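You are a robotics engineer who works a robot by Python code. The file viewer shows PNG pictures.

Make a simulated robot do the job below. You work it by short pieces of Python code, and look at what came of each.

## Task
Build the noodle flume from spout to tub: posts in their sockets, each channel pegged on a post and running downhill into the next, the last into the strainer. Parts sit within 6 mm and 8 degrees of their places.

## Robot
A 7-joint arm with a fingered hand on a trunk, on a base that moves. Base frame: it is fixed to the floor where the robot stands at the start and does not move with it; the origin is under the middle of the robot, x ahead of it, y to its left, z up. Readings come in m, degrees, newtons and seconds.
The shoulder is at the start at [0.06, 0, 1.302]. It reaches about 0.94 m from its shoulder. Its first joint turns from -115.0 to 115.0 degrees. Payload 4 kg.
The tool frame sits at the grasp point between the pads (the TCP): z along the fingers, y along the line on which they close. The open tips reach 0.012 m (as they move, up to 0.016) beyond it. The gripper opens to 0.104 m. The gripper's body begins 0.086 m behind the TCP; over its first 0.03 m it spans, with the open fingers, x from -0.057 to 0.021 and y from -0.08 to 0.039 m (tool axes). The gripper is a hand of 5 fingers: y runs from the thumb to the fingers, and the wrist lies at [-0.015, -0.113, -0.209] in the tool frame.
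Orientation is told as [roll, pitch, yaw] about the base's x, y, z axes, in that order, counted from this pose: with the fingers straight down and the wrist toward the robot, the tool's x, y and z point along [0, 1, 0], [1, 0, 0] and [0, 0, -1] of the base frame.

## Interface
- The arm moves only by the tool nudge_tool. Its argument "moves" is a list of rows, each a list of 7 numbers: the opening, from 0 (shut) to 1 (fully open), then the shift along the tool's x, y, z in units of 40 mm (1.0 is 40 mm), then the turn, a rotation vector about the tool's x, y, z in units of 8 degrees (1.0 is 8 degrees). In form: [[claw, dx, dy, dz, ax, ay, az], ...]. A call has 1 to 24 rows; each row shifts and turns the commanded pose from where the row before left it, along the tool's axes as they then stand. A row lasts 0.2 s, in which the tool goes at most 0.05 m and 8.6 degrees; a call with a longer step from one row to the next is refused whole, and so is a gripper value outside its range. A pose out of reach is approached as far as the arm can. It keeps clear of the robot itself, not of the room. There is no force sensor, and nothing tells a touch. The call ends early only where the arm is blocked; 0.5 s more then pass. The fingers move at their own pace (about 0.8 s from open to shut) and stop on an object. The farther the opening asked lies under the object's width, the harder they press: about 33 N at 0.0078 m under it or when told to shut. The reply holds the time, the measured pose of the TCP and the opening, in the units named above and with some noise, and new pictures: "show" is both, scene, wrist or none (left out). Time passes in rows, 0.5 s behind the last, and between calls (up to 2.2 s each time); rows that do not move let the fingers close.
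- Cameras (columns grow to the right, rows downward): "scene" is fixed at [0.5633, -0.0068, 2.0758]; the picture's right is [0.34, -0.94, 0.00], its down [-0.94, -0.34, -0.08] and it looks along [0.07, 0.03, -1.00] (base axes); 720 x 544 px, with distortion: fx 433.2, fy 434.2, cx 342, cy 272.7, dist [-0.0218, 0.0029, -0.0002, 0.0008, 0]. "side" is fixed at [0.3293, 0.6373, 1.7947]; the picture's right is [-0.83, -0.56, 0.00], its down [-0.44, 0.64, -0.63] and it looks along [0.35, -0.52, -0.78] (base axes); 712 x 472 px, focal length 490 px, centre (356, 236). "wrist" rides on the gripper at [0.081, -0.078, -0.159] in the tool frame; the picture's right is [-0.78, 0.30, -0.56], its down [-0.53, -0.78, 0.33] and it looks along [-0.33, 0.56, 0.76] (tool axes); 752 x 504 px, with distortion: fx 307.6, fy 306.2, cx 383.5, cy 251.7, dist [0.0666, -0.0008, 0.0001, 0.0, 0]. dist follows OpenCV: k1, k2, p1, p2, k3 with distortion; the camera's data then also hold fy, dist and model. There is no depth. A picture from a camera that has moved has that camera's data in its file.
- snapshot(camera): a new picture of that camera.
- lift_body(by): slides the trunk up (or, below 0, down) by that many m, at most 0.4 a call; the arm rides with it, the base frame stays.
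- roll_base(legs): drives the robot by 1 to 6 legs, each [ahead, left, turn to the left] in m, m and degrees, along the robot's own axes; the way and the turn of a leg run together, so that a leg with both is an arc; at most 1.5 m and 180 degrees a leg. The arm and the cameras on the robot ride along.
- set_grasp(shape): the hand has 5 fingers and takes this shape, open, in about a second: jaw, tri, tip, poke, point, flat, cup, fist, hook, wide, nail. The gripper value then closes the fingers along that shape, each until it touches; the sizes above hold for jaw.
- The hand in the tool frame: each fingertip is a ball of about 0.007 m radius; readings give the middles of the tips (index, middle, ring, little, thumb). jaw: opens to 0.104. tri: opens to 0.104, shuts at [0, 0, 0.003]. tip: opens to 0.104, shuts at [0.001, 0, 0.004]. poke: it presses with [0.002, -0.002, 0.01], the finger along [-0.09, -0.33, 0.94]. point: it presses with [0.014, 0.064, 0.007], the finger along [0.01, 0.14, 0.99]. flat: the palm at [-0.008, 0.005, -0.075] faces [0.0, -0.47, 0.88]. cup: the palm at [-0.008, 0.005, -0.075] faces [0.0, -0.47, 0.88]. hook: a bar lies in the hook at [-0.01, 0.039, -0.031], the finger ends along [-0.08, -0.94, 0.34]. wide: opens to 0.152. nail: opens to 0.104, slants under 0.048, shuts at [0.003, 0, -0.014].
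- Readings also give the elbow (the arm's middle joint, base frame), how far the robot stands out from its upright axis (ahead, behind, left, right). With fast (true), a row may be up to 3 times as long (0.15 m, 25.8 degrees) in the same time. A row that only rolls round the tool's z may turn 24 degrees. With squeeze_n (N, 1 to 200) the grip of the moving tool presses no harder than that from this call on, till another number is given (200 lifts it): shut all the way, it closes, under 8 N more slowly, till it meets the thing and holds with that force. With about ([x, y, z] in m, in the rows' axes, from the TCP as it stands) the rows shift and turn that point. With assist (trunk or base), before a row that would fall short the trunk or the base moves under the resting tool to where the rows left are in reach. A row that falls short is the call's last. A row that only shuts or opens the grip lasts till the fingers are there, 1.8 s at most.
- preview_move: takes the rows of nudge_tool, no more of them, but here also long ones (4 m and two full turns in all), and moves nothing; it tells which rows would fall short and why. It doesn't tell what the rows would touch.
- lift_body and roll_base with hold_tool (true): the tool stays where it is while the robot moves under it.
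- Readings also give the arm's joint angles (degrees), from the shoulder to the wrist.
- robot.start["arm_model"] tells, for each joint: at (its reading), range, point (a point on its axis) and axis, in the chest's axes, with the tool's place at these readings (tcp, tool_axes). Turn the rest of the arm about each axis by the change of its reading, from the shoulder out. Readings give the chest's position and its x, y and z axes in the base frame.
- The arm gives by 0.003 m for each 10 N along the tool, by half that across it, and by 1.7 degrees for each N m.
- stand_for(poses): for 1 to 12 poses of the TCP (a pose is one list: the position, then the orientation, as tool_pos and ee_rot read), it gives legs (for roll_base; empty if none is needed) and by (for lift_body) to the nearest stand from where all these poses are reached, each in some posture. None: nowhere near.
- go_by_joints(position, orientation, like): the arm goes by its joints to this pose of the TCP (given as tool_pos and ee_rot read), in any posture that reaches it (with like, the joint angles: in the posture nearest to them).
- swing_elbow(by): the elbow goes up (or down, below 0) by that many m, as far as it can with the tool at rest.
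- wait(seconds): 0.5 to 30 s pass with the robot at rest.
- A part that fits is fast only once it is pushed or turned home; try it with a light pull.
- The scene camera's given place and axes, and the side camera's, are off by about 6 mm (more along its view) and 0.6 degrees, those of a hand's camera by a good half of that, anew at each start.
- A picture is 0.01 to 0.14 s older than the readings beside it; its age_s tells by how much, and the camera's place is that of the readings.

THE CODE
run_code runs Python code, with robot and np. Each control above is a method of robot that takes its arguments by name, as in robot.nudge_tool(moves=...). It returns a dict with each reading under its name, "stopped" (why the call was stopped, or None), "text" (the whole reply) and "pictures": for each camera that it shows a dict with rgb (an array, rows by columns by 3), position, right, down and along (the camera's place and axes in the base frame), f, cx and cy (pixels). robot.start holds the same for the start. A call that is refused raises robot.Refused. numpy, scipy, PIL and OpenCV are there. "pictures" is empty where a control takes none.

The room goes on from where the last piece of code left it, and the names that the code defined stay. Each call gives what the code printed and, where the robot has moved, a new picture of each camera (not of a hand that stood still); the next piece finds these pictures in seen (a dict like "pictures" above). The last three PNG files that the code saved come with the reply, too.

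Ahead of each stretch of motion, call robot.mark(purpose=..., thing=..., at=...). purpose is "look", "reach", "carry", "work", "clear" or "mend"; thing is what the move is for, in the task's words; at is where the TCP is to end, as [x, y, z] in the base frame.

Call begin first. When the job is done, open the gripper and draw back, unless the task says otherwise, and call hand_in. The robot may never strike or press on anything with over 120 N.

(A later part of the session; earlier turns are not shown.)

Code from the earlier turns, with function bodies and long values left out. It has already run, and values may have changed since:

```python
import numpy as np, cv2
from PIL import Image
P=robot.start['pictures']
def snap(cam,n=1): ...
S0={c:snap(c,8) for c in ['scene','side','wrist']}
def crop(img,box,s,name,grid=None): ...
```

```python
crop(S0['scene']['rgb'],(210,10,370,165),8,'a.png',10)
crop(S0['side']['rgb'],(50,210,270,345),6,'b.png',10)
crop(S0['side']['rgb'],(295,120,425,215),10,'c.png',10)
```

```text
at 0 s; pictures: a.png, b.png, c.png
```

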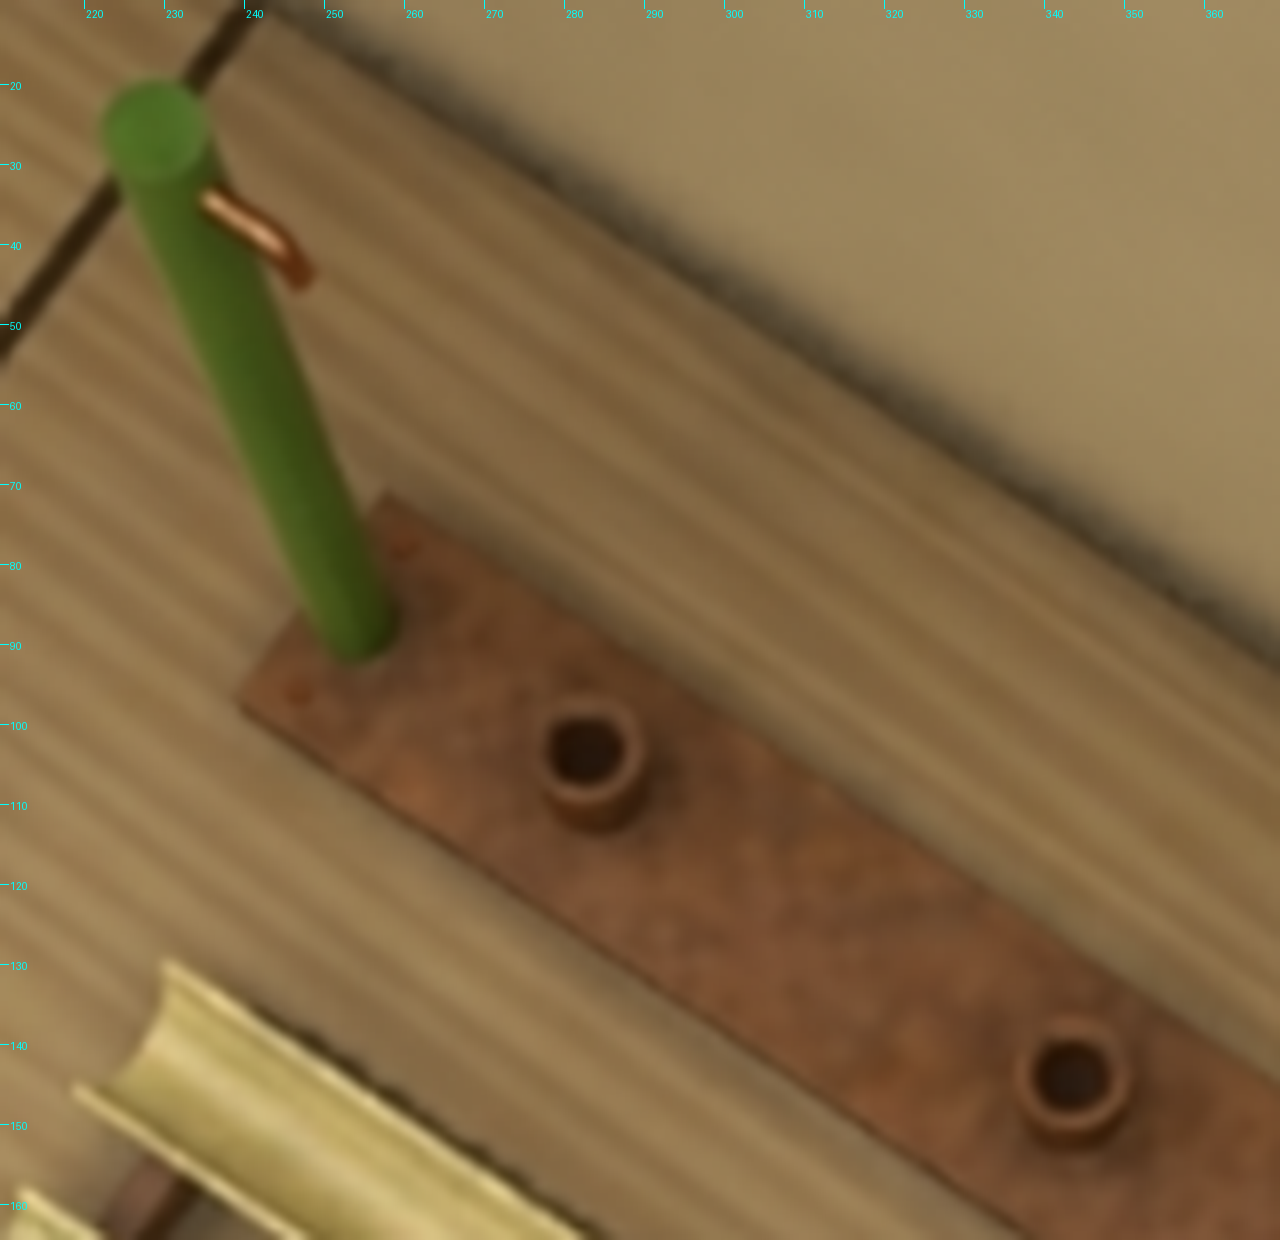

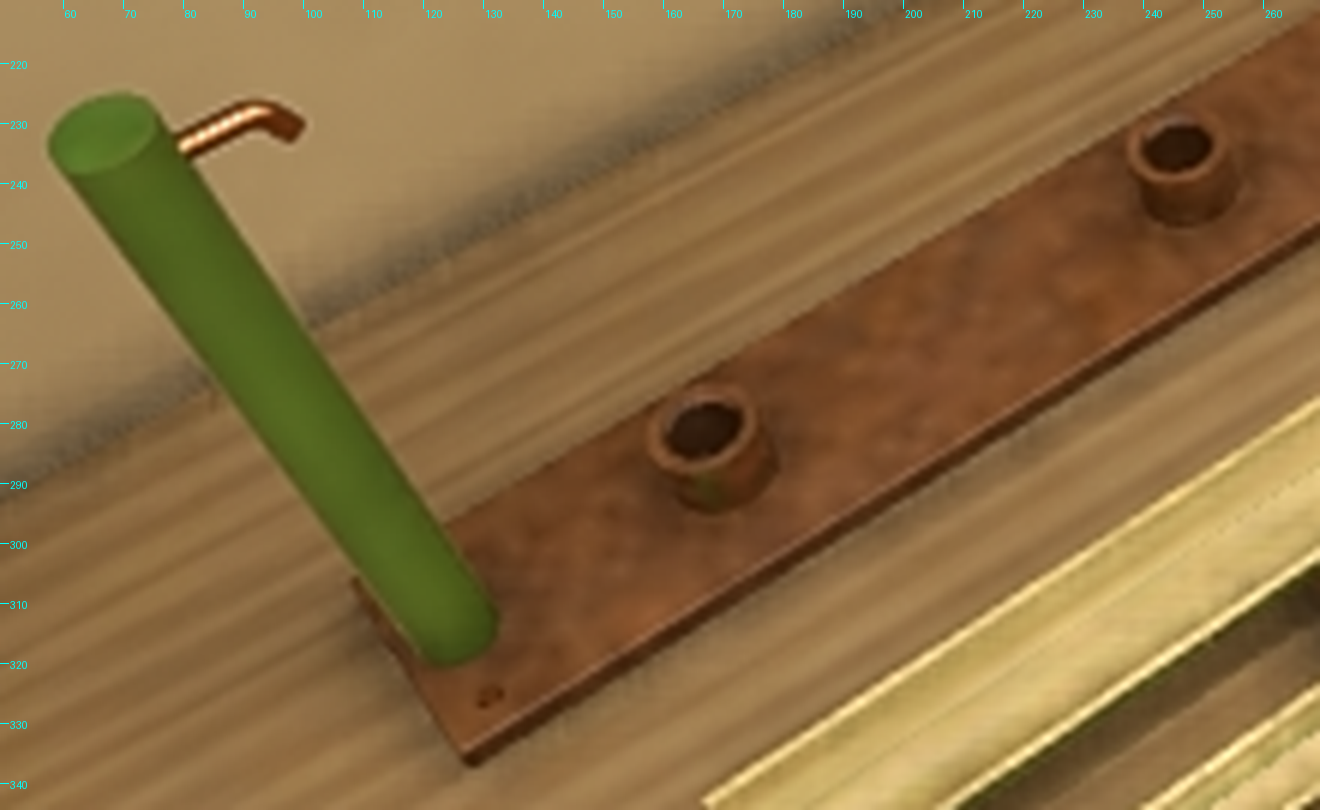

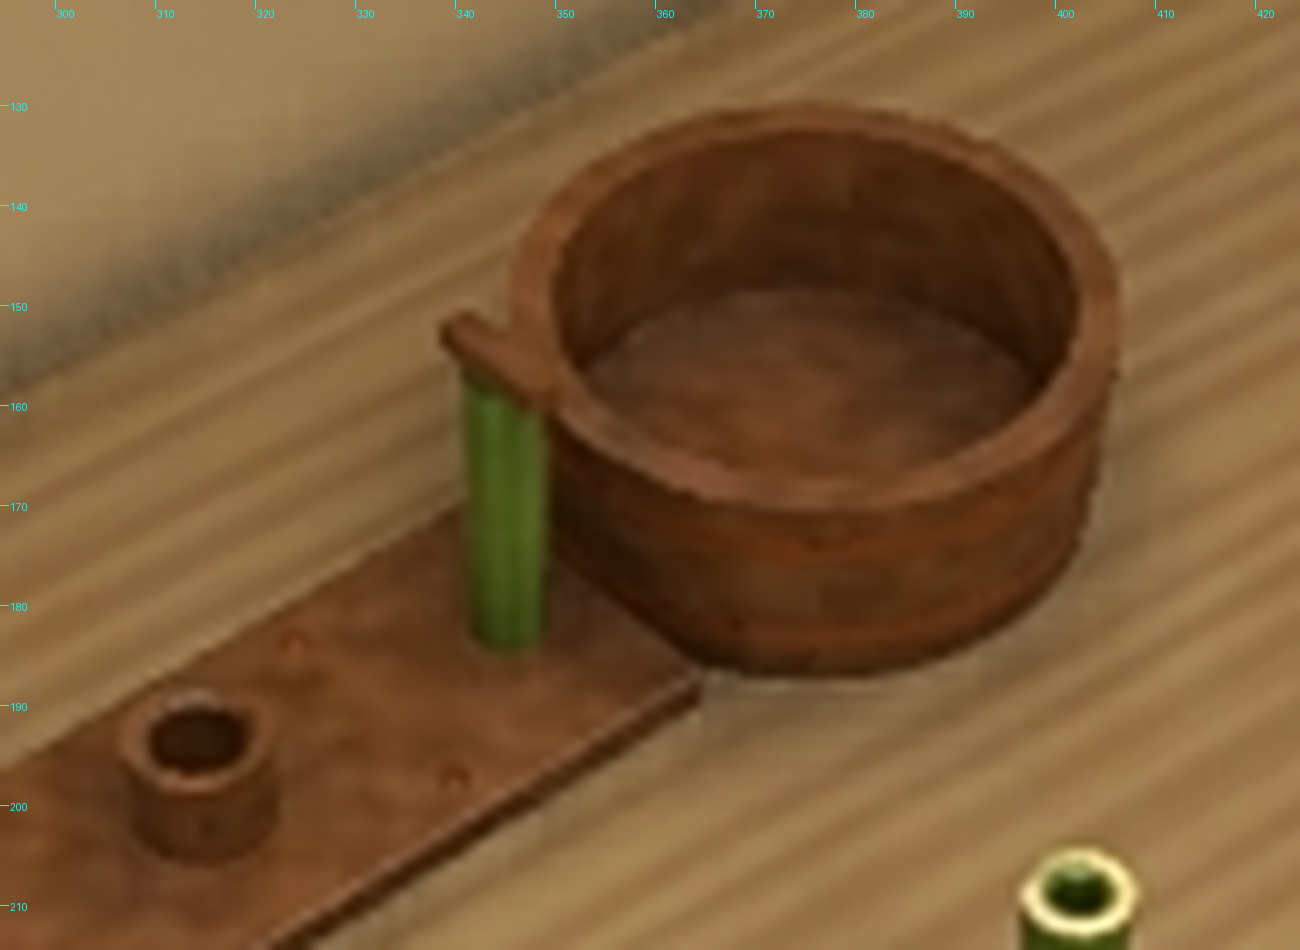

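```python
from scipy.optimize import least_squares
from scipy.spatial.transform import Rotation as Rot
def camR(c): 
    M=np.stack([c['right'],c['down'],c['along']],1); U,_,Vt=np.linalg.svd(M); return U@Vt
def adj(c,d):
    c=dict(c); R=camR(c); c['position']=np.array(c['position'])+R@d[:3]
    R=R@Rot.from_rotvec(d[3:6]).as_matrix(); c['right'],c['down'],c['along']=R.T; return c
def proj(c,X):
    X=np.atleast_2d(X); q=(X-c['position'])@camR(c); x=q[:,0]/q[:,2]; y=q[:,1]/q[:,2]
    if 'dist' in c:
        k1,k2,p1,p2,k3=c['dist']; r2=x*x+y*y; g=1+k1*r2+k2*r2**2+k3*r2**3
        x,y=x*g+2*p1*x*y+p2*(r2+2*x*x), y*g+p1*(r2+2*y*y)+2*p2*x*y
    return np.stack([c['f']*x+c['cx'],c.get('fy',c['f'])*y+c['cy']],1).squeeze()
def ray(c,uv):
    K=np.array([[c['f'],0,c['cx']],[0,c.get('fy',c['f']),c['cy']],[0,0,1]])
    p=cv2.undistortPointsIter(np.array([[uv]],float),K,np.array(c.get('dist',np.zeros(5)),float),None,None,(3,50,1e-9))[0,0]
    d=camR(c)@np.array([p[0],p[1],1]); return d/np.linalg.norm(d)
def onz(c,uv,z):
    d=ray(c,uv); return c['position']+d*(z-c['position'][2])/d[2]
def tri(obs):
    A=np.zeros((3,3));b=np.zeros(3)
    for c,uv in obs:
        d=ray(c,uv);M=np.eye(3)-np.outer(d,d);A+=M;b+=M@c['position']
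    return np.linalg.solve(A,b)
def px(o,s): return lambda X,Y:(o[0]+X/s-0.5,o[1]+Y/s-0.5)
sA=px((295,220),12); dA=px((325,195),10); sC=px((385,165),10); sB=px((210,10),8); dB=px((50,210),6); dC=px((295,120),10)
wA=px((60,0),4); sCh=px((180,120),8); dCh=px((160,265),7)
OBS={
'pM':{'scene':sA(290,227),'side':dA(274,573)},
'pS':{'scene':sA(571,433),'side':dA(524,485),'wrist':wA(386,208)},
'pT':{'scene':sA(861,602),'side':dA(779,142),'wrist':wA(563,252)},
'scr1':{'scene':sA(165,209),'side':dA(132,1049),'wrist':wA(134,167)},
'scr2':{'scene':sA(980,769),'side':dA(865,516),'wrist':wA(606,621)},
'rk1':{'scene':sA(141,328),'side':dA(252,1098),'wrist':wA(89,209)},
'rk2':{'scene':sA(868,832),'side':dA(909,609),'wrist':wA(533,625)},
's1':{'scene':sB(586,750),'side':dB(703,428)},
's2':{'scene':sB(1073,1075),'side':dB(1177,148)},
's3':{'scene':sC(205,208),'side':dC(198,740),'wrist':wA(881,263)},
'spoutTop':{'scene':sB(155,130),'side':dB(105,134)},
'spoutTip':{'scene':sB(303,281),'side':dB(293,131)},
'n1':{'scene':sB(298,693),'side':dB(490,696)},
'n2':{'scene':sC(293,441),'side':dC(455,775),'wrist':wA(906,402)},
'n3':{'scene':sC(427,250),'side':dC(293,641),'wrist':wA(979,369)},
'railc':{'scene':sC(489,634),'side':dC(700,678),'wrist':wA(983,518)},
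'rest':{'scene':sC(577,362),'side':dC(503,355),'wrist':wA(1066,324)},
'W1':{'scene':sCh(408,83),'side':dCh(53,549)},
'W2':{'scene':sCh(316,208),'side':dCh(148,686)},
'W3':{'scene':sCh(992,476),'side':dCh(771,80)},
'W4':{'scene':sCh(902,608),'side':dCh(875,191)},
'N1':{'scene':sCh(263,312),'side':dCh(224,799)},
'N2':{'scene':sCh(209,385),'side':dCh(284,886)},
'N3':{'scene':sCh(843,706),'side':dCh(949,290)},
'N4':{'scene':sCh(790,781),'side':dCh(1014,361)},
'M1':{'scene':sCh(131,487),'side':dCh(365,1004)},
'M2':{'scene':sCh(57,585),'side':dCh(448,1125)},
'M3':{'scene':sCh(714,882),'side':dCh(1102,451)},
'M4':{'scene':sCh(640,985),'side':dCh(1194,549)},
}
names=list(OBS); cams=['scene','side','wrist']
X0=np.array([tri([(S0[c],uv) for c,uv in OBS[n].items()]) for n in names])
sig={'scene':[.004,.004,.008]+[np.radians(.4)]*3,'side':[.004,.004,.008]+[np.radians(.4)]*3,'wrist':[.002,.002,.004]+[np.radians(.3)]*3}
def res(p):
    C={c:adj(S0[c],p[6*i:6*i+6]) for i,c in enumerate(cams)}
    X=p[18:].reshape(-1,3); r=[]
    for n,x in zip(names,X):
        for c,uv in OBS[n].items(): r+=list((proj(C[c],x)-uv)/0.35)
    for i,c in enumerate(cams): r+=list(p[6*i:6*i+6]/sig[c])
    D=dict(zip(names,X))
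    for a,b in [('s1','s2'),('s2','s3'),('n1','n2'),('n2','n3'),('scr1','scr2')]: r.append((D[a][2]-D[b][2])/0.0005)
    return np.array(r)
sol=least_squares(res,np.r_[np.zeros(18),X0.ravel()])
np.set_printoptions(precision=4,suppress=True,linewidth=160)
print(sol.cost,len(sol.fun)); print(sol.x[:18].reshape(3,6))
PT=dict(zip(names,sol.x[18:].reshape(-1,3)))
CAM={c:adj(S0[c],sol.x[6*i:6*i+6]) for i,c in enumerate(cams)}
for n,x0 in zip(names,X0): print(n,PT[n],x0,[np.round(proj(CAM[c],PT[n])-uv,1) for c,uv in OBS[n].items()])
```

```text
9.732679020201703 161
[[-0.0017  0.0019 -0.0033 -0.0099 -0.0026  0.0022]
 [ 0.0005  0.001  -0.0002  0.0025 -0.     -0.0019]
 [ 0.0005 -0.0004  0.0023 -0.0011  0.0033  0.001 ]]
pM [0.6963 0.1107 0.9549] [0.7053 0.1092 0.9464] [array([-0. , -0.1]), array([0.1, 0. ])]
pS [0.6772 0.0391 0.9246] [0.6831 0.0411 0.9206] [array([-0.1,  0. ]), array([-0., -0.]), array([ 0., -0.])]
pT [ 0.6581 -0.033   0.9859] [ 0.664  -0.0313  0.982 ] [array([-0.,  0.]), array([0.1, 0.1]), array([ 0.1, -0.1])]
scr1 [0.7069 0.1563 0.8138] [0.7127 0.1588 0.8098] [array([-0.2, -0. ]), array([-0.2, -0.1]), array([-0. ,  0.2])]
scr2 [ 0.6447 -0.0782  0.8137] [ 0.6516 -0.0769  0.8063] [array([0. , 0.1]), array([ 0. , -0.2]), array([-0.1, -0.1])]
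rk1 [0.6765 0.1511 0.8126] [0.6825 0.1538 0.8083] [array([-0.1,  0.4]), array([-0.2, -0. ]), array([ 0.1, -0. ])]
rk2 [ 0.6211 -0.0587  0.8125] [ 0.6275 -0.0569  0.806 ] [array([0.3, 0.2]), array([-0.2,  0. ]), array([-0.1, -0.1])]
s1 [1.0487 0.3567 0.8501] [1.0612 0.3574 0.8423] [array([ 0.1, -0.1]), array([0. , 0.1])]
s2 [0.9933 0.1481 0.85  ] [1.0063 0.1468 0.8397] [array([-0.2, -0.1]), array([ 0.1, -0.2])]
s3 [ 0.9374 -0.0604  0.85  ] [ 0.9454 -0.0588  0.8454] [array([-0.1,  0. ]), array([-0.,  0.]), array([0., 0.])]
spoutTop [1.0771 0.4634 1.1148] [1.0881 0.4642 1.1103] [array([0.1, 0.2]), array([-0.2, -0.1])]
spoutTip [1.0656 0.4205 1.0813] [1.0767 0.4211 1.0763] [array([-0. , -0.1]), array([0.1, 0. ])]
n1 [1.0445 0.4752 0.8216] [1.0579 0.4771 0.8124] [array([0.1, 0. ]), array([-0. ,  0.1])]
n2 [ 0.8894 -0.11    0.8216] [ 0.8973 -0.1085  0.8165] [array([0.4, 0.1]), array([-0.1,  0.1]), array([-0.2,  0. ])]
n3 [ 0.9566 -0.1277  0.8215] [ 0.9657 -0.1266  0.8152] [array([ 0.1, -0. ]), array([0.2, 0. ]), array([ 0. , -0.2])]
railc [ 0.8551 -0.1812  0.8199] [ 0.8637 -0.1807  0.813 ] [array([-0.2, -0.1]), array([0.1, 0. ]), array([0.1, 0. ])]
rest [ 0.9089 -0.1649  0.9244] [ 0.917  -0.1642  0.9195] [array([-0.3, -0.2]), array([ 0.1, -0.1]), array([0.1, 0.1])]
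W1 [0.9178 0.4674 0.8655] [0.9301 0.469  0.8555] [array([-0. , -0.1]), array([0., 0.])]
W2 [0.8628 0.482  0.865 ] [0.8749 0.4838 0.8545] [array([0.1, 0.3]), array([-0.2, -0.1])]
W3 [0.8524 0.2187 0.8657] [0.8635 0.2181 0.8563] [array([0. , 0.1]), array([-0.1, -0. ])]
W4 [0.7969 0.2326 0.8651] [0.8076 0.232  0.8554] [array([0. , 0.1]), array([-0.1, -0. ])]
N1 [0.8246 0.4917 0.8538] [0.8361 0.4935 0.8426] [array([-0. , -0.3]), array([0.2, 0.1])]
N2 [0.7923 0.5003 0.8535] [0.8037 0.5022 0.8419] [array([-0., -0.]), array([0., 0.])]
N3 [0.7593 0.2429 0.8534] [0.7697 0.2423 0.8431] [array([-0. , -0.1]), array([0.1, 0. ])]
N4 [0.7271 0.2513 0.8526] [0.7373 0.2509 0.8421] [array([0. , 0.1]), array([-0., -0.])]
M1 [0.7476 0.512  0.8575] [0.7584 0.514  0.8456] [array([-0. , -0.2]), array([0.1, 0. ])]
M2 [0.7049 0.5233 0.8598] [0.7154 0.5254 0.8475] [array([-0. , -0.2]), array([0.1, 0. ])]
M3 [0.6832 0.2631 0.858 ] [0.693  0.2627 0.8472] [array([0. , 0.1]), array([-0., -0.])]
M4 [0.6398 0.2746 0.8602] [0.6492 0.2743 0.8492] [array([0., 0.]), array([-0., -0.])]
at 0 s; pictures: none, as the robot has not moved
```

```python
from scipy.ndimage import map_coordinates, gaussian_filter
from PIL import ImageDraw
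U=PT['s3']-PT['s1']; U[2]=0; U/=np.linalg.norm(U); N=np.array([-U[1],U[0],0]); Z=np.array([0,0,1.])
print(U,N,np.degrees(np.arctan2(N[1],N[0])))
def un(p): return np.array([(p-PT['s1'])@U,p@N,p[2]])
def fromun(u,n,z): return (u+PT['s1']@U)*U+n*N+z*Z
for n in names: print(n,un(PT[n]))
for uv in [(125,168),(470,407),(242,12),(580,236)]: print('edge',un(onz(CAM['scene'],uv,0.81)))
def circ(c,r,ax=Z,n=48):
    ax=np.array(ax,float)/np.linalg.norm(ax); a=np.cross(ax,[1,0.01,0]); a/=np.linalg.norm(a); b=np.cross(ax,a)
    t=np.linspace(0,2*np.pi,n+1); return np.array(c)+r*(np.outer(np.cos(t),a)+np.outer(np.sin(t),b))
def over(c,box,s,name,curves=(),grid=10,col=(255,0,255)):
    im=crop(c['rgb'],box,s,name,grid); d=ImageDraw.Draw(im)
    for cv in curves:
        p=np.atleast_2d(proj(c,cv)); p=(p-np.array(box[:2])+0.5)*s
        if len(p)==1: d.ellipse([p[0,0]-2,p[0,1]-2,p[0,0]+2,p[0,1]+2],fill=col)
        else: d.line([tuple(q) for q in p],fill=col)
    im.save(name); return im
crop(S0['scene']['rgb'],(425,290,510,365),12,'a.png',10)
crop(S0['side']['rgb'],(435,145,520,215),12,'b.png',10)
crop(S0['wrist']['rgb'],(285,190,380,290),10,'c.png',10)
```

```text
[-0.2578 -0.9662  0.    ] [ 0.9662 -0.2578  0.    ] -14.94080347326648
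pM [0.3285 0.6442 0.9549]
pS [0.4026 0.6443 0.9246]
pT [0.4772 0.6443 0.9859]
scr1 [0.2818 0.6427 0.8138]
scr2 [0.5244 0.6431 0.8137]
rk1 [0.2945 0.6147 0.8126]
rk2 [0.5116 0.6152 0.8125]
s1 [0.     0.9213 0.8501]
s2 [0.2158 0.9216 0.85  ]
s3 [0.4316 0.9213 0.85  ]
spoutTop [-0.1104  0.9213  1.1148]
spoutTip [-0.066   0.9212  1.0813]
n1 [-0.1134  0.8867  0.8216]
n2 [0.492  0.8877 0.8216]
n3 [0.4917 0.9572 0.8215]
railc [0.5696 0.8729 0.8199]
rest [0.54   0.9207 0.9244]
W1 [-0.0733  0.7663  0.8655]
W2 [-0.0731  0.7094  0.865 ]
W3 [0.1839 0.7672 0.8657]
W4 [0.1848 0.71   0.8651]
N1 [-0.0727  0.67    0.8538]
N2 [-0.0727  0.6365  0.8535]
N3 [0.1846 0.671  0.8534]
N4 [0.1847 0.6377 0.8526]
M1 [-0.0725  0.5903  0.8575]
M2 [-0.0724  0.5461  0.8598]
M3 [0.1846 0.5923 0.858 ]
M4 [0.1847 0.5473 0.8602]
edge [-0.2935  0.5009  0.81  ]
edge [0.9474 0.5037 0.81  ]
edge [-0.2891  1.1003  0.81  ]
edge [0.9426 1.1031 0.81  ]
at 0 s; pictures: a.png, b.png, c.png
```

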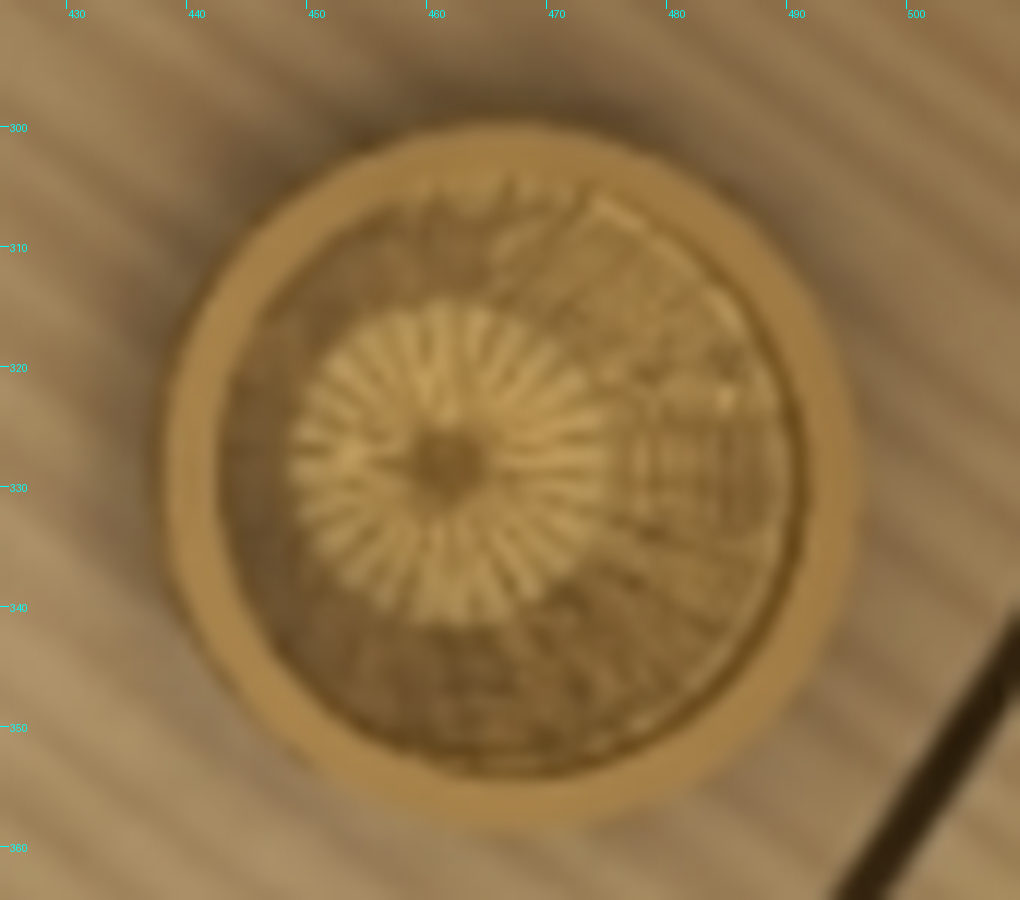

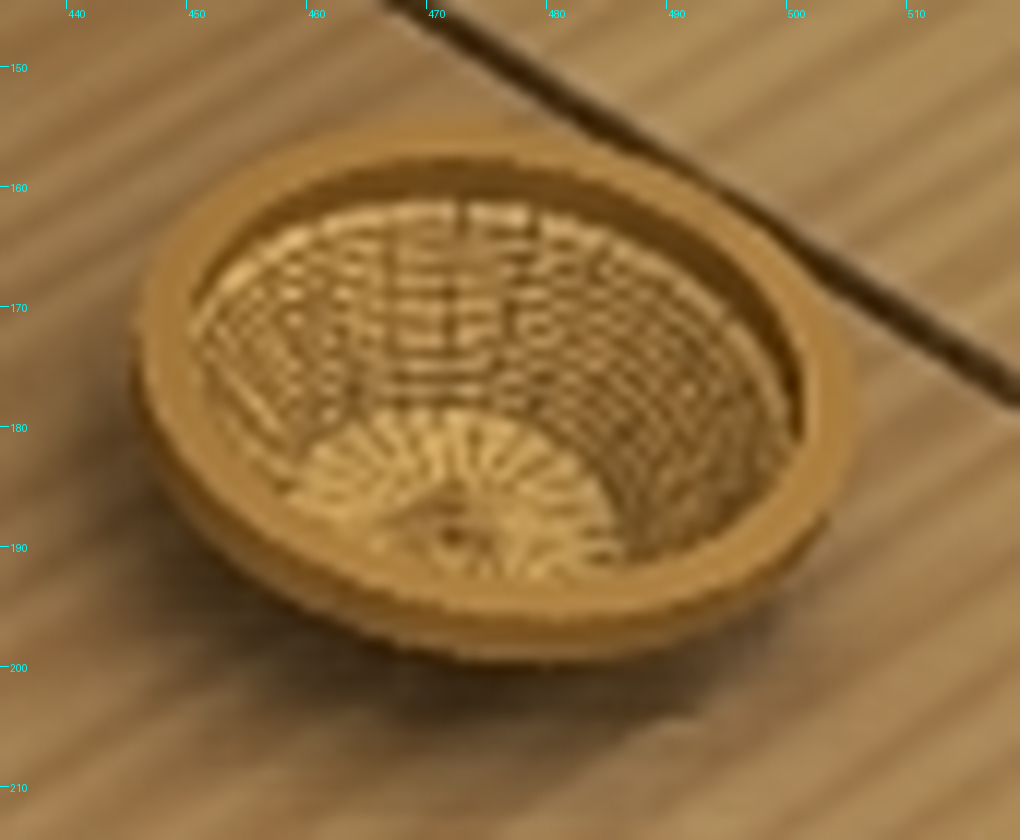

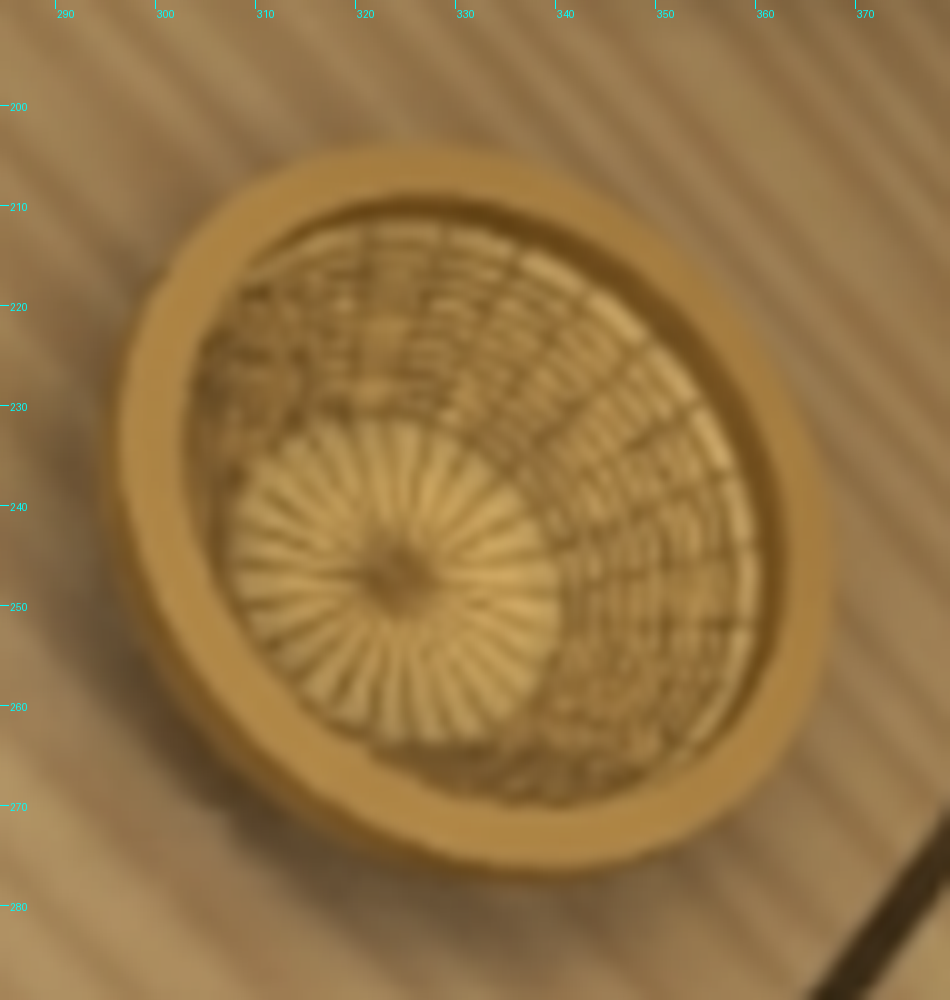

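```python
def fitcirc(obs,c0,r0):
    def f(p):
        r=[]
        for c,pts in obs:
            for uv in pts:
                q=onz(c,uv,p[2]); r.append(np.linalg.norm(q[:2]-p[:2])-p[3])
        return np.array(r)*1000
    s=least_squares(f,np.r_[c0,r0]); return s.x,np.std(s.fun)
a=px((425,290),12); b=px((435,145),12); w=px((285,190),10)
st_in=fitcirc([(CAM['scene'],[a(218,470),a(810,480),a(510,781),a(300,270),a(720,270),a(730,690),a(300,690)]),
  (CAM['side'],[b(460,155),b(805,410),b(190,310),b(600,568),b(300,190),b(700,240)]),
  (CAM['wrist'],[w(420,192),w(183,440),w(788,570),w(540,809),w(650,290),w(270,690)])],[0.5,-0.3,0.86],0.07)
st_out=fitcirc([(CAM['scene'],[a(165,470),a(860,480),a(510,120),a(510,833),a(265,225),a(755,225)]),
  (CAM['side'],[b(460,122),b(857,410),b(140,330),b(540,617),b(300,550)]),
  (CAM['wrist'],[w(400,143),w(118,440),w(835,570),w(540,870),w(230,720)])],[0.5,-0.3,0.86],0.08)
print(st_in,st_out,un(st_in[0][:3]))
print('floor',un(tri([(CAM['scene'],a(447,465)),(CAM['side'],b(453,535)),(CAM['wrist'],w(397,578))])))
tub_in=fitcirc([(CAM['scene'],[sC(618,620),sC(1146,620),sC(880,362),sC(885,888),sC(695,810),sC(1065,435)]),
  (CAM['side'],[dC(552,295),dC(1080,305),dC(815,130),dC(820,478)]),
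  (CAM['wrist'],[wA(1058,490),wA(1120,433),wA(1274,595),wA(1205,652)])],[0.88,-0.27,0.87],0.07)
tub_out=fitcirc([(CAM['scene'],[sC(570,620),sC(1193,620),sC(880,316)]),
  (CAM['side'],[dC(510,290),dC(1122,305),dC(815,100),dC(820,510)]),
  (CAM['wrist'],[wA(1040,490),wA(1120,417),wA(1290,595),wA(1205,668)])],[0.88,-0.27,0.87],0.08)
print(tub_in,tub_out,un(tub_in[0][:3]))
print('rim low', onz(CAM['side'],b(540,662),0.846), np.linalg.norm(onz(CAM['side'],b(540,662),0.846)[:2]-st_out[0][:2]))
cv=[]
for n in ['pM','pS','pT']:
    cv+=[circ(PT[n],0.013),circ(PT[n],0.0075),circ([*PT[n][:2],0.833],0.013),circ([*PT[n][:2],0.833],0.0165),circ([*PT[n][:2],0.833],0.021)]
over(CAM['side'],(325,195,425,315),10,'a.png',cv)
cv=[]
for n in ['s1','s2','s3']: cv+=[circ(PT[n],0.0135),circ(PT[n],0.02)]
over(CAM['side'],(150,225,260,300),12,'b.png',cv)
```

```text
(array([ 0.6066, -0.3574,  0.8629,  0.0692]), np.float64(1.1575594393149862)) (array([ 0.6067, -0.3574,  0.8633,  0.0816]), np.float64(0.8424555133905849)) [0.804  0.6782 0.8629]
floor [0.8034 0.6782 0.8085]
(array([ 0.8812, -0.2774,  0.8769,  0.0748]), np.float64(0.6347288256136339)) (array([ 0.8813, -0.2775,  0.8773,  0.0872]), np.float64(0.6659167078094034)) [0.6558 0.923  0.8769]
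rim low [ 0.5624 -0.2933  0.846 ] 0.0779234755896769
at 0 s; pictures: a.png, b.png
```

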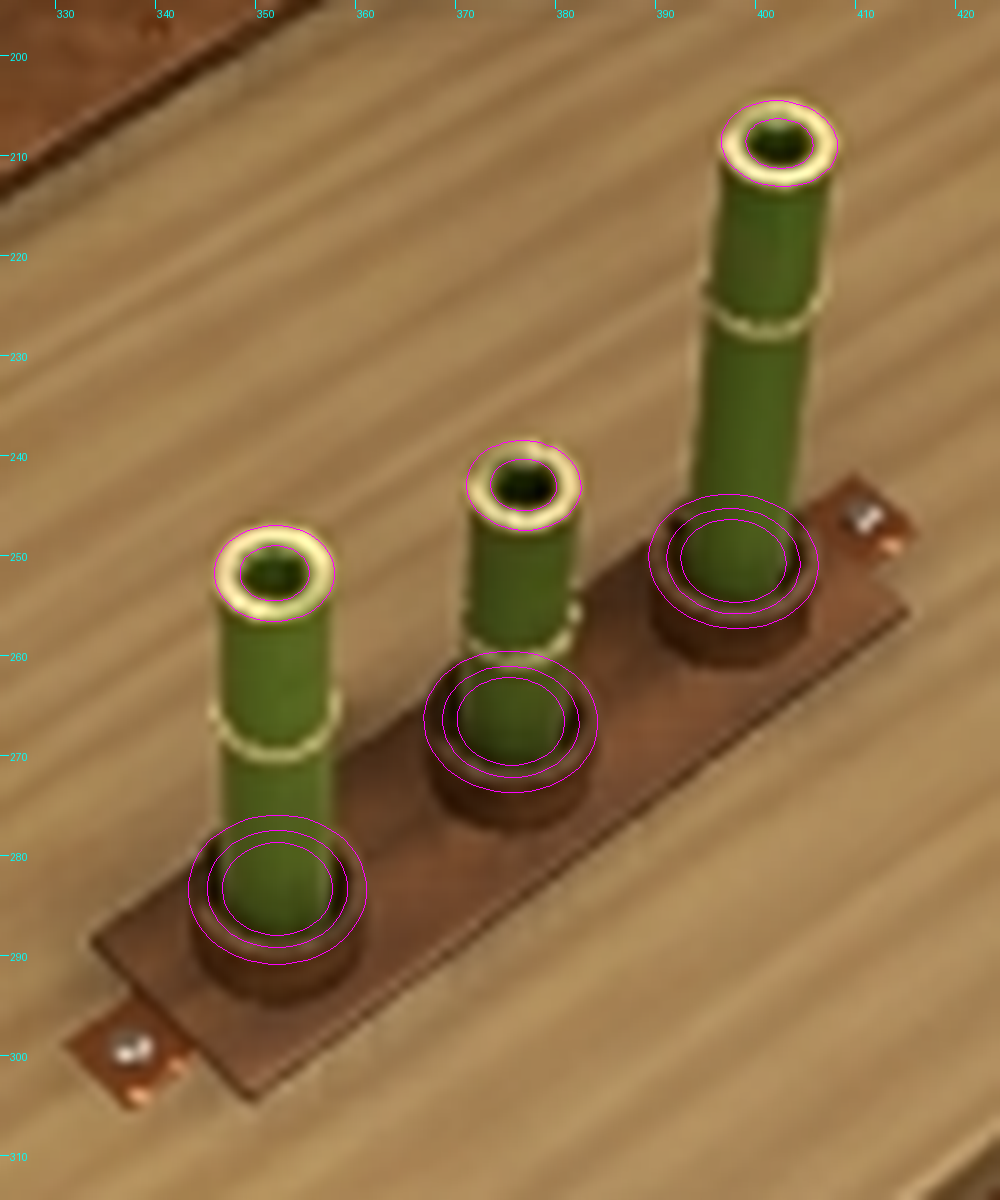

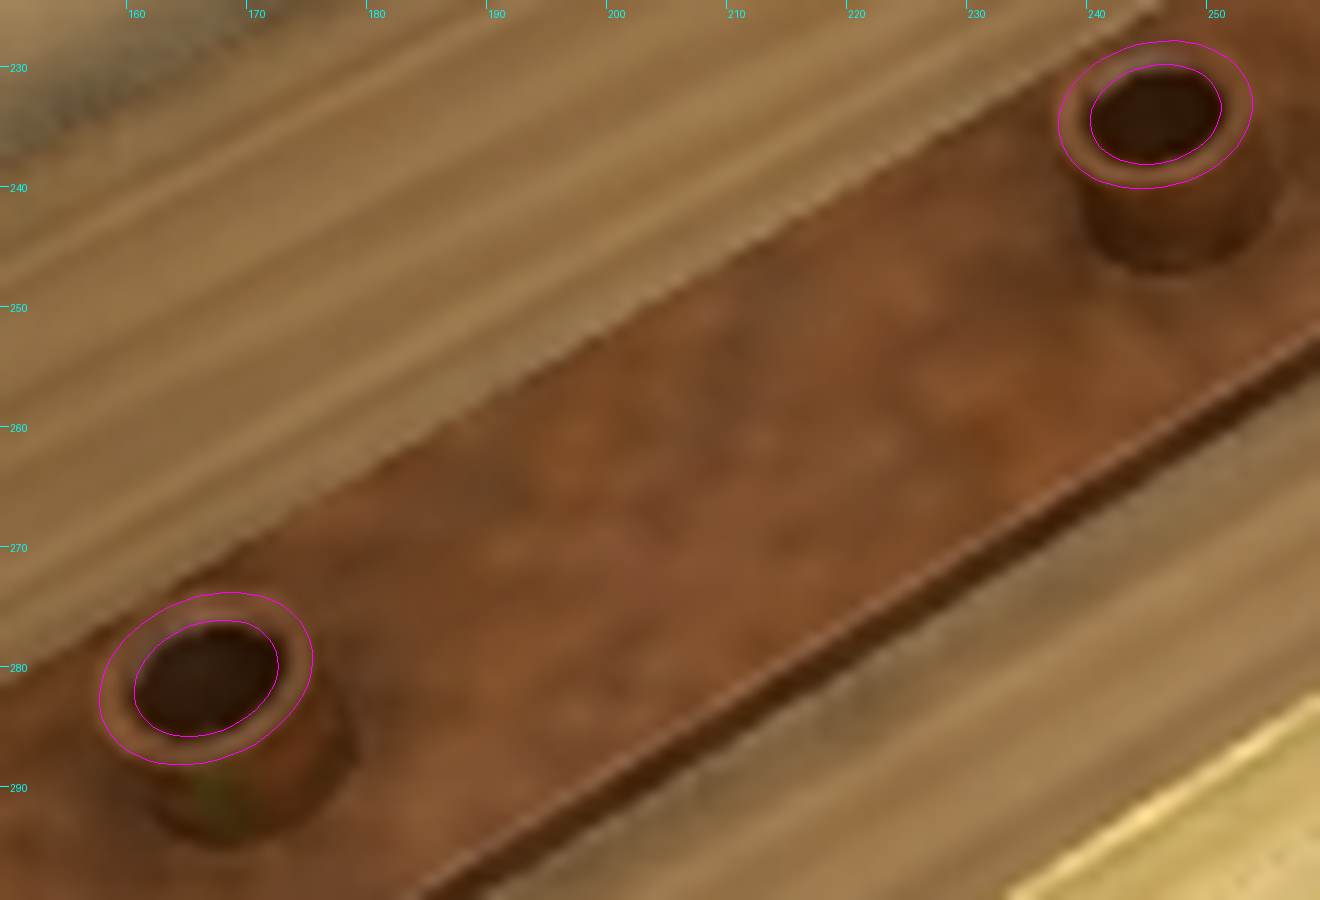

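```python
R0=np.array([[0,1,0],[1,0,0],[0,0,-1.]]).T
def Rof(rpy): return Rot.from_euler('xyz',rpy,degrees=True).as_matrix()@R0
def rpyof(R): return Rot.from_matrix(R@R0.T).as_euler('xyz',degrees=True)
YAW=np.degrees(np.arctan2(N[1],N[0])); RT=Rof([0,0,YAW])
key=[(0.477,0.644,0.97),(0.33,0.644,0.94),(0,0.921,1.05),(0,0.921,0.97),(0.216,0.921,0.94),(0.432,0.921,0.91),(0.804,0.603,0.855),(0.656,0.847,0.885),(0.04,0.738,0.86),(0.04,0.569,0.85),(0.04,0.654,0.85),(0.46,0.921,0.96)]
poses=[list(map(float,np.r_[fromun(*k),0,0,YAW])) for k in key]
r=robot.stand_for(poses=poses); print(r['text'])
AM=robot.start['arm_model']
def fk(q):
    R=np.eye(3);t=np.zeros(3);pts=[]
    for a,p,ax,qi in zip(AM['at'],AM['point'],AM['axis'],q):
        p=np.array(p);pts.append(R@p+t)
        Rj=Rot.from_rotvec(np.radians(qi-a)*np.array(ax)/np.linalg.norm(ax)).as_matrix()
        t=t+R@(p-Rj@p);R=R@Rj
    return R@np.array(AM['tcp'])+t,R@np.array(AM['tool_axes']).T,pts
rng=np.array(AM['range'])
def ik(p,R,q0):
    def f(q):
        a,b,_=fk(q); return np.r_[(a-p)*1000,Rot.from_matrix(b@R.T).as_rotvec()*300,(q-q0)*0.003]
    s=least_squares(f,np.clip(q0,rng[:,0]+1,rng[:,1]-1),bounds=(rng[:,0],rng[:,1])); return s.x,np.linalg.norm(s.fun[:6])
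for (ub,nb,h) in [(0.28,0.22,YAW),(0.28,0.22,0)]:
    B=fromun(ub,nb,1.3014);Rb=Rot.from_euler('z',h,degrees=True).as_matrix(); print(B)
    for k in key:
        q,e=ik(Rb.T@(fromun(*k)-B),Rb.T@RT,np.array([30,45,12,80,20,30,-90.])); print(k,q.round(0),round(e,2))
```

```text
legs: [[0.375, 0.15, 0.0]]
by: 0.0
[0.2989 0.267  1.3014]
(0.477, 0.644, 0.97) [  22.   53.  -20.  120.  126.   42. -153.] 0.0
(0.33, 0.644, 0.94) [ 51.  66.  34. 129.  10. -41. -53.] 0.0
(0, 0.921, 1.05) [-46.  68. -38.  64.  33.  24.  13.] 0.0
(0, 0.921, 0.97) [ -8.  78.  38.  61.  87. -39. -98.] 0.0
(0.216, 0.921, 0.94) [ -7.  68.  -3.  76.  61.  -2. -54.] 0.0
(0.432, 0.921, 0.91) [ 24.  75.  12.  67.  42.   5. -66.] 0.0
(0.804, 0.603, 0.855) [  77.   87.   17.   53.   34.   36. -104.] 0.0
(0.656, 0.847, 0.885) [ 47.  85.  14.  50.  35.  24. -78.] 0.0
(0.04, 0.738, 0.86) [-10.  78.  28.  95.  47. -44. -43.] 0.0
(0.04, 0.569, 0.85) [-15.  84.  33. 115.  40. -68. -24.] 0.0
(0.04, 0.654, 0.85) [-11.  80.  31. 106.  41. -56. -33.] 0.0
(0.46, 0.921, 0.96) [ 25.  69.   8.  69.  41.  11. -63.] 0.0
[0.2989 0.267  1.3014]
(0.477, 0.644, 0.97) [  38.   54.  -21.  118.  122.   42. -150.] 0.0
(0.33, 0.644, 0.94) [ 67.  65.  33. 128.   7. -38. -51.] 0.0
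(0, 0.921, 1.05) [-30.  67. -38.  66.  35.  23.   9.] 0.0
(0, 0.921, 0.97) [  8.  76.  35.  62.  88. -37. -98.] 0.0
(0.216, 0.921, 0.94) [ 10.  68.  -2.  76.  59.  -1. -55.] 0.0
(0.432, 0.921, 0.91) [ 40.  76.  11.  65.  43.   7. -67.] 0.0
(0.804, 0.603, 0.855) [  90.   89.   14.   48.   36.   39. -103.] 0.0
(0.656, 0.847, 0.885) [ 61.  86.  12.  46.  36.  27. -77.] 0.0
(0.04, 0.738, 0.86) [  5.  76.  25.  96.  46. -42. -40.] 0.0
(0.04, 0.569, 0.85) [ -1.  82.  29. 117.  38. -67. -21.] 0.0
(0.04, 0.654, 0.85) [  4.  79.  28. 107.  40. -54. -30.] 0.0
(0.46, 0.921, 0.96) [ 40.  70.   7.  66.  42.  13. -63.] 0.0
at 0 s; pictures: scene, wrist, side
```

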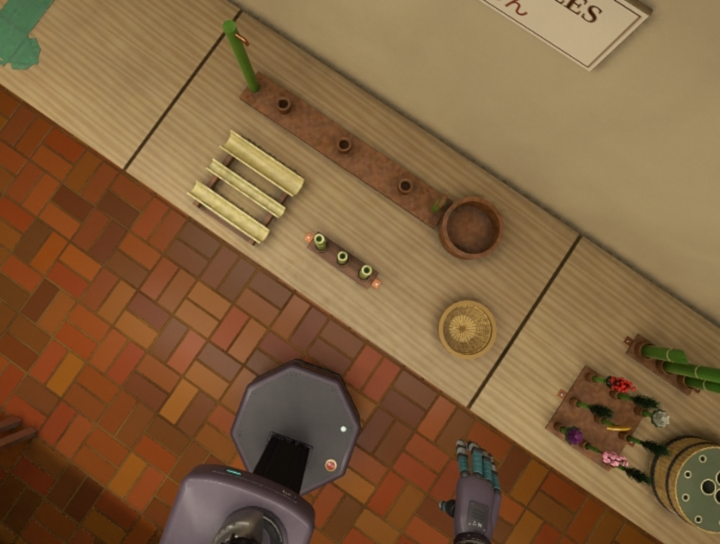

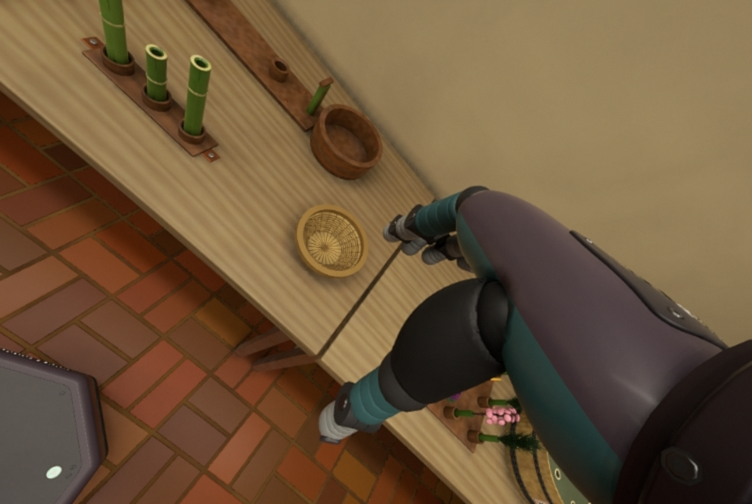

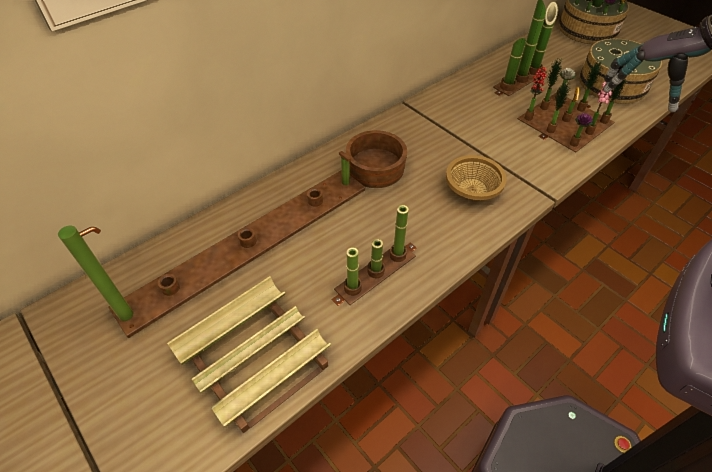

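```python
robot.mark(purpose="reach",thing="tall post",at=[float(v) for v in PT['pT']-[0,0,0.02]])
r=robot.roll_base(legs=[[0.25,0.255,-15.0]]); print(r['text'])
r=robot.set_grasp(shape='tri'); print(r['text'])
LAST=r
print(un(np.array(r['chest position'])),un(np.array(r['tool_pos'])))
```

```text
time: 2.7
tool_pos: [0.522, -0.1684, 1.247]
ee_rot: [0.0, 0.1, -14.9]
gripper_width: 0.1036
shape: jaw
fingertips: [[0.0061, 0.058, 0.0028], [-0.0115, 0.0593, 0.0041], [-0.0279, 0.0595, 0.0002], [-0.0433, 0.0576, -0.0189], [0.0001, -0.0594, 0.0019]]
joint angles: [75.3, 11.8, 12.3, 111.0, 42.5, 47.9, -90.3]
elbow: [0.3394, 0.1337, 1.6457]
trunk travel left (down, up): [-0.882, 0.108]
robot x, y, heading: [0.2786, 0.2229, -14.6]
stands out: [0.408, 0.276, 0.276, 0.376]
chest position: [0.2821, 0.2217, 1.3027]
chest axes: [[0.9665, -0.2566, -0.0006], [0.2566, 0.9665, 0.0002], [0.0006, -0.0003, 1.0]]
time: 3.6
tool_pos: [0.5218, -0.1684, 1.2471]
ee_rot: [0.0, 0.0, -14.9]
gripper_width: 0.1021
shape: tri
fingertips: [[0.0084, 0.0581, 0.003], [-0.0089, 0.0587, 0.0033], [-0.025, -0.0069, -0.0529], [-0.0366, -0.0087, -0.0573], [0.0001, -0.0594, 0.0019]]
joint angles: [75.3, 11.8, 12.3, 111.1, 42.6, 47.9, -90.3]
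elbow: [0.3391, 0.1348, 1.646]
trunk travel left (down, up): [-0.882, 0.108]
robot x, y, heading: [0.2788, 0.223, -14.6]
stands out: [0.408, 0.276, 0.276, 0.377]
chest position: [0.2821, 0.2217, 1.3027]
chest axes: [[0.9665, -0.2566, -0.0005], [0.2566, 0.9665, 0.0003], [0.0004, -0.0004, 1.0]]
[0.3281 0.2154 1.3027] [0.6432 0.5476 1.2471]
at 4 s; pictures: scene, wrist, side
```

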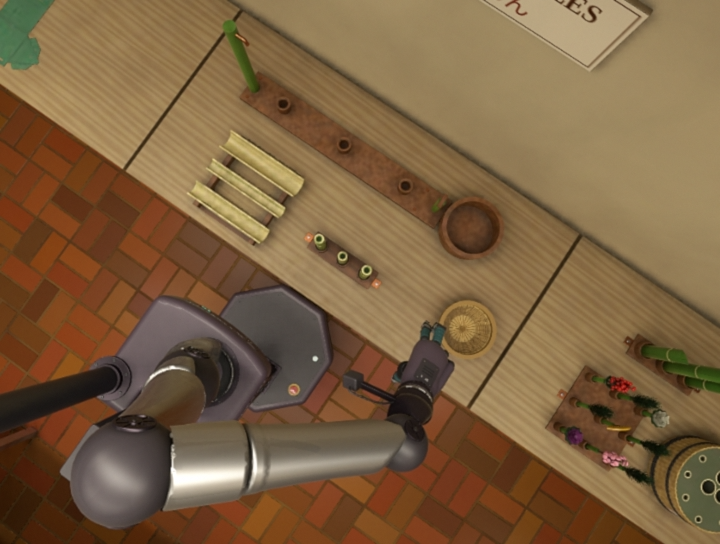

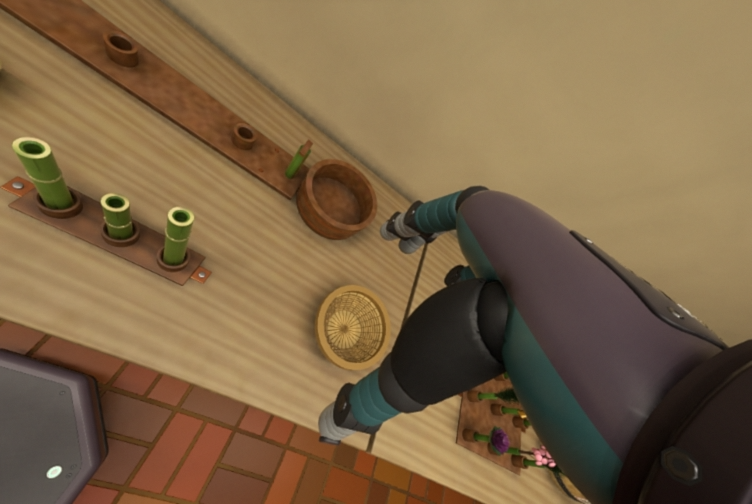

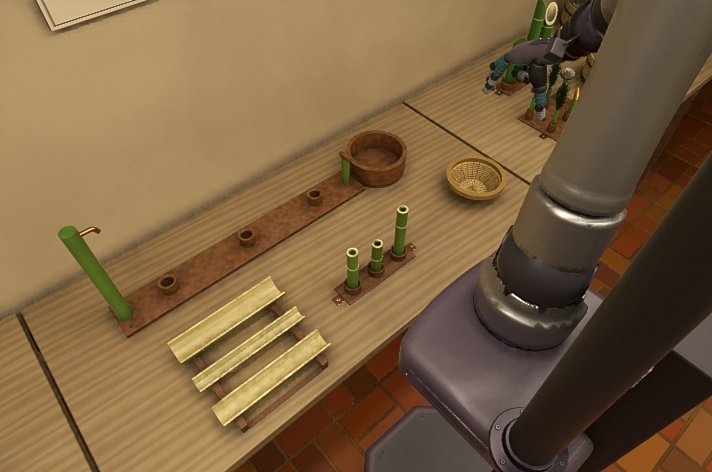

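```python
from scipy.optimize import minimize
def snap(cam,n=4):
    ps=[robot.snapshot(camera=cam)['pictures'][cam] for i in range(n)]
    p=dict(ps[0]); p['rgb']=np.clip(np.mean([q['rgb'].astype(float) for q in ps],0)+0.5,0,255).astype(np.uint8)
    for k in ['position','right','down','along']: p[k]=np.mean([q[k] for q in ps],0)
    p['sd']=np.std([q['position'] for q in ps],0); p['name']=cam
    return p
for c in S0: S0[c]['name']=c
VIEW=dict(S0); VIEW['w1']=snap('wrist',6); print(VIEW['w1']['sd'],VIEW['w1']['position'])
ERR={c:sol.x[6*i:6*i+6] for i,c in enumerate(cams)}
def cal(v): return adj(v,ERR[v['name']])
def ringfit(c,ctr,rings,ax=Z,search=0.004,ang=None,ch=None):
    """rings: list of (radius, sign); sign +1 = brighter outward. returns centre in the plane through ctr"""
    g=c['rgb'].astype(float); g=g.mean(2) if ch is None else g@np.array(ch)
    g=gaussian_filter(g,0.5)
    ax=np.array(ax,float)/np.linalg.norm(ax); a=U-ax*(U@ax); a/=np.linalg.norm(a); b=np.cross(ax,a)
    t=np.linspace(0,2*np.pi,60,endpoint=False) if ang is None else np.radians(np.linspace(*ang,50))
    D=np.outer(np.cos(t),a)+np.outer(np.sin(t),b)
    h=max(0.0006,0.5*np.linalg.norm(ctr-c['position'])/c['f'])
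    def val(X):
        p=proj(c,X); return map_coordinates(g,[p[:,1],p[:,0]],order=1,mode='nearest')
    def sc(p):
        o=ctr+p[0]*a+p[1]*b; s=0
        for i,(r,sg) in enumerate(rings):
            r=r+(p[2+i] if len(p)>2 else 0)
            d=sg*(val(o+(r+h)*D)-val(o+(r-h)*D)); s+=np.mean(np.sign(d)*np.sqrt(np.abs(d)+1)-np.sign(d))
        return -s
    gs=np.arange(-search,search+1e-9,0.001)
    best=min(((x,y) for x in gs for y in gs),key=sc)
    x0=np.r_[best,np.zeros(len(rings))]
    s=minimize(lambda p:sc(p/1000),x0*1000,method='Nelder-Mead',options={'xatol':0.02,'fatol':1e-4,'initial_simplex':np.vstack([x0*1000,x0*1000+0.5*np.eye(len(x0))])})
    p=s.x/1000
    return ctr+p[0]*a+p[1]*b,[round(r+p[2+i],4) for i,(r,_) in enumerate(rings)],round(-s.fun,2)
def addring(vn,n,search=0.004):
    c=cal(VIEW[vn]); rings=[(0.0075,1),(0.0128,-1)] if n[0] in 'pq' else [(0.0138,1)]
    o,rr,s=ringfit(c,PT[n],rings,search=search); OBS.setdefault(n,{})[vn]=tuple(proj(c,o)); print(vn,n,((un(o)-un(PT[n]))*1000).round(1),rr,s)
for v in ['scene','side']:
    for n in ['pM','pS','pT','s1','s2','s3']: addring(v,n)
for n in ['pS','pT','s3']: addring('wrist',n)
for n in ['pM','pS','pT','s2','s3']: addring('w1',n,0.006)
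c=cal(VIEW['w1'])
over(c,(0,20,330,300),4,'a.png',[circ(PT[n],0.0128) for n in ['pM','pS','pT','s2','s3']]+[PT[n] for n in ['scr1','scr2','rk1','rk2','n2','n3','railc','rest']],grid=20)
```

```text
[0. 0. 0.] [ 0.4664 -0.0684  1.4065]
scene pM [ 0.  -0.4  0. ] [np.float64(0.0072), np.float64(0.0134)] 11.95
scene pS [ 0.4 -0.5  0. ] [np.float64(0.007), np.float64(0.0132)] 12.48
scene pT [ 0.1 -0.1  0. ] [np.float64(0.0071), np.float64(0.0133)] 11.99
scene s1 [ 0.3 -0.6  0. ] [np.float64(0.0134)] 3.78
scene s2 [ 0.3 -0.7  0. ] [np.float64(0.0138)] 3.77
scene s3 [-0.1  0.4  0. ] [np.float64(0.0135)] 3.73
side pM [-0.   0.1  0. ] [np.float64(0.0077), np.float64(0.0127)] 13.11
side pS [ 0.2 -0.3  0. ] [np.float64(0.0076), np.float64(0.0128)] 11.96
side pT [-0.   0.1  0. ] [np.float64(0.0076), np.float64(0.0129)] 12.6
side s1 [-0.1 -1.2  0. ] [np.float64(0.0136)] 4.04
side s2 [-0.5 -1.2  0. ] [np.float64(0.0135)] 4.13
side s3 [-0.2 -0.3  0. ] [np.float64(0.013)] 3.98
wrist pS [ 0.  -0.2  0. ] [np.float64(0.0082), np.float64(0.0127)] 12.41
wrist pT [0.  0.3 0. ] [np.float64(0.0082), np.float64(0.0128)] 12.3
wrist s3 [0.8 0.6 0. ] [np.float64(0.0129)] 3.74
w1 pM [-2.3  2.3  0. ] [np.float64(0.0086), np.float64(0.0128)] 14.25
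w1 pS [-1.4  1.7  0. ] [np.float64(0.0085), np.float64(0.0126)] 13.65
w1 pT [-1.2  2.   0. ] [np.float64(0.0085), np.float64(0.0127)] 12.53
w1 s2 [-1.5  3.1  0. ] [np.float64(0.0134)] 4.28
w1 s3 [-0.8  3.3  0. ] [np.float64(0.0135)] 3.75
at 4 s; pictures: a.png
```

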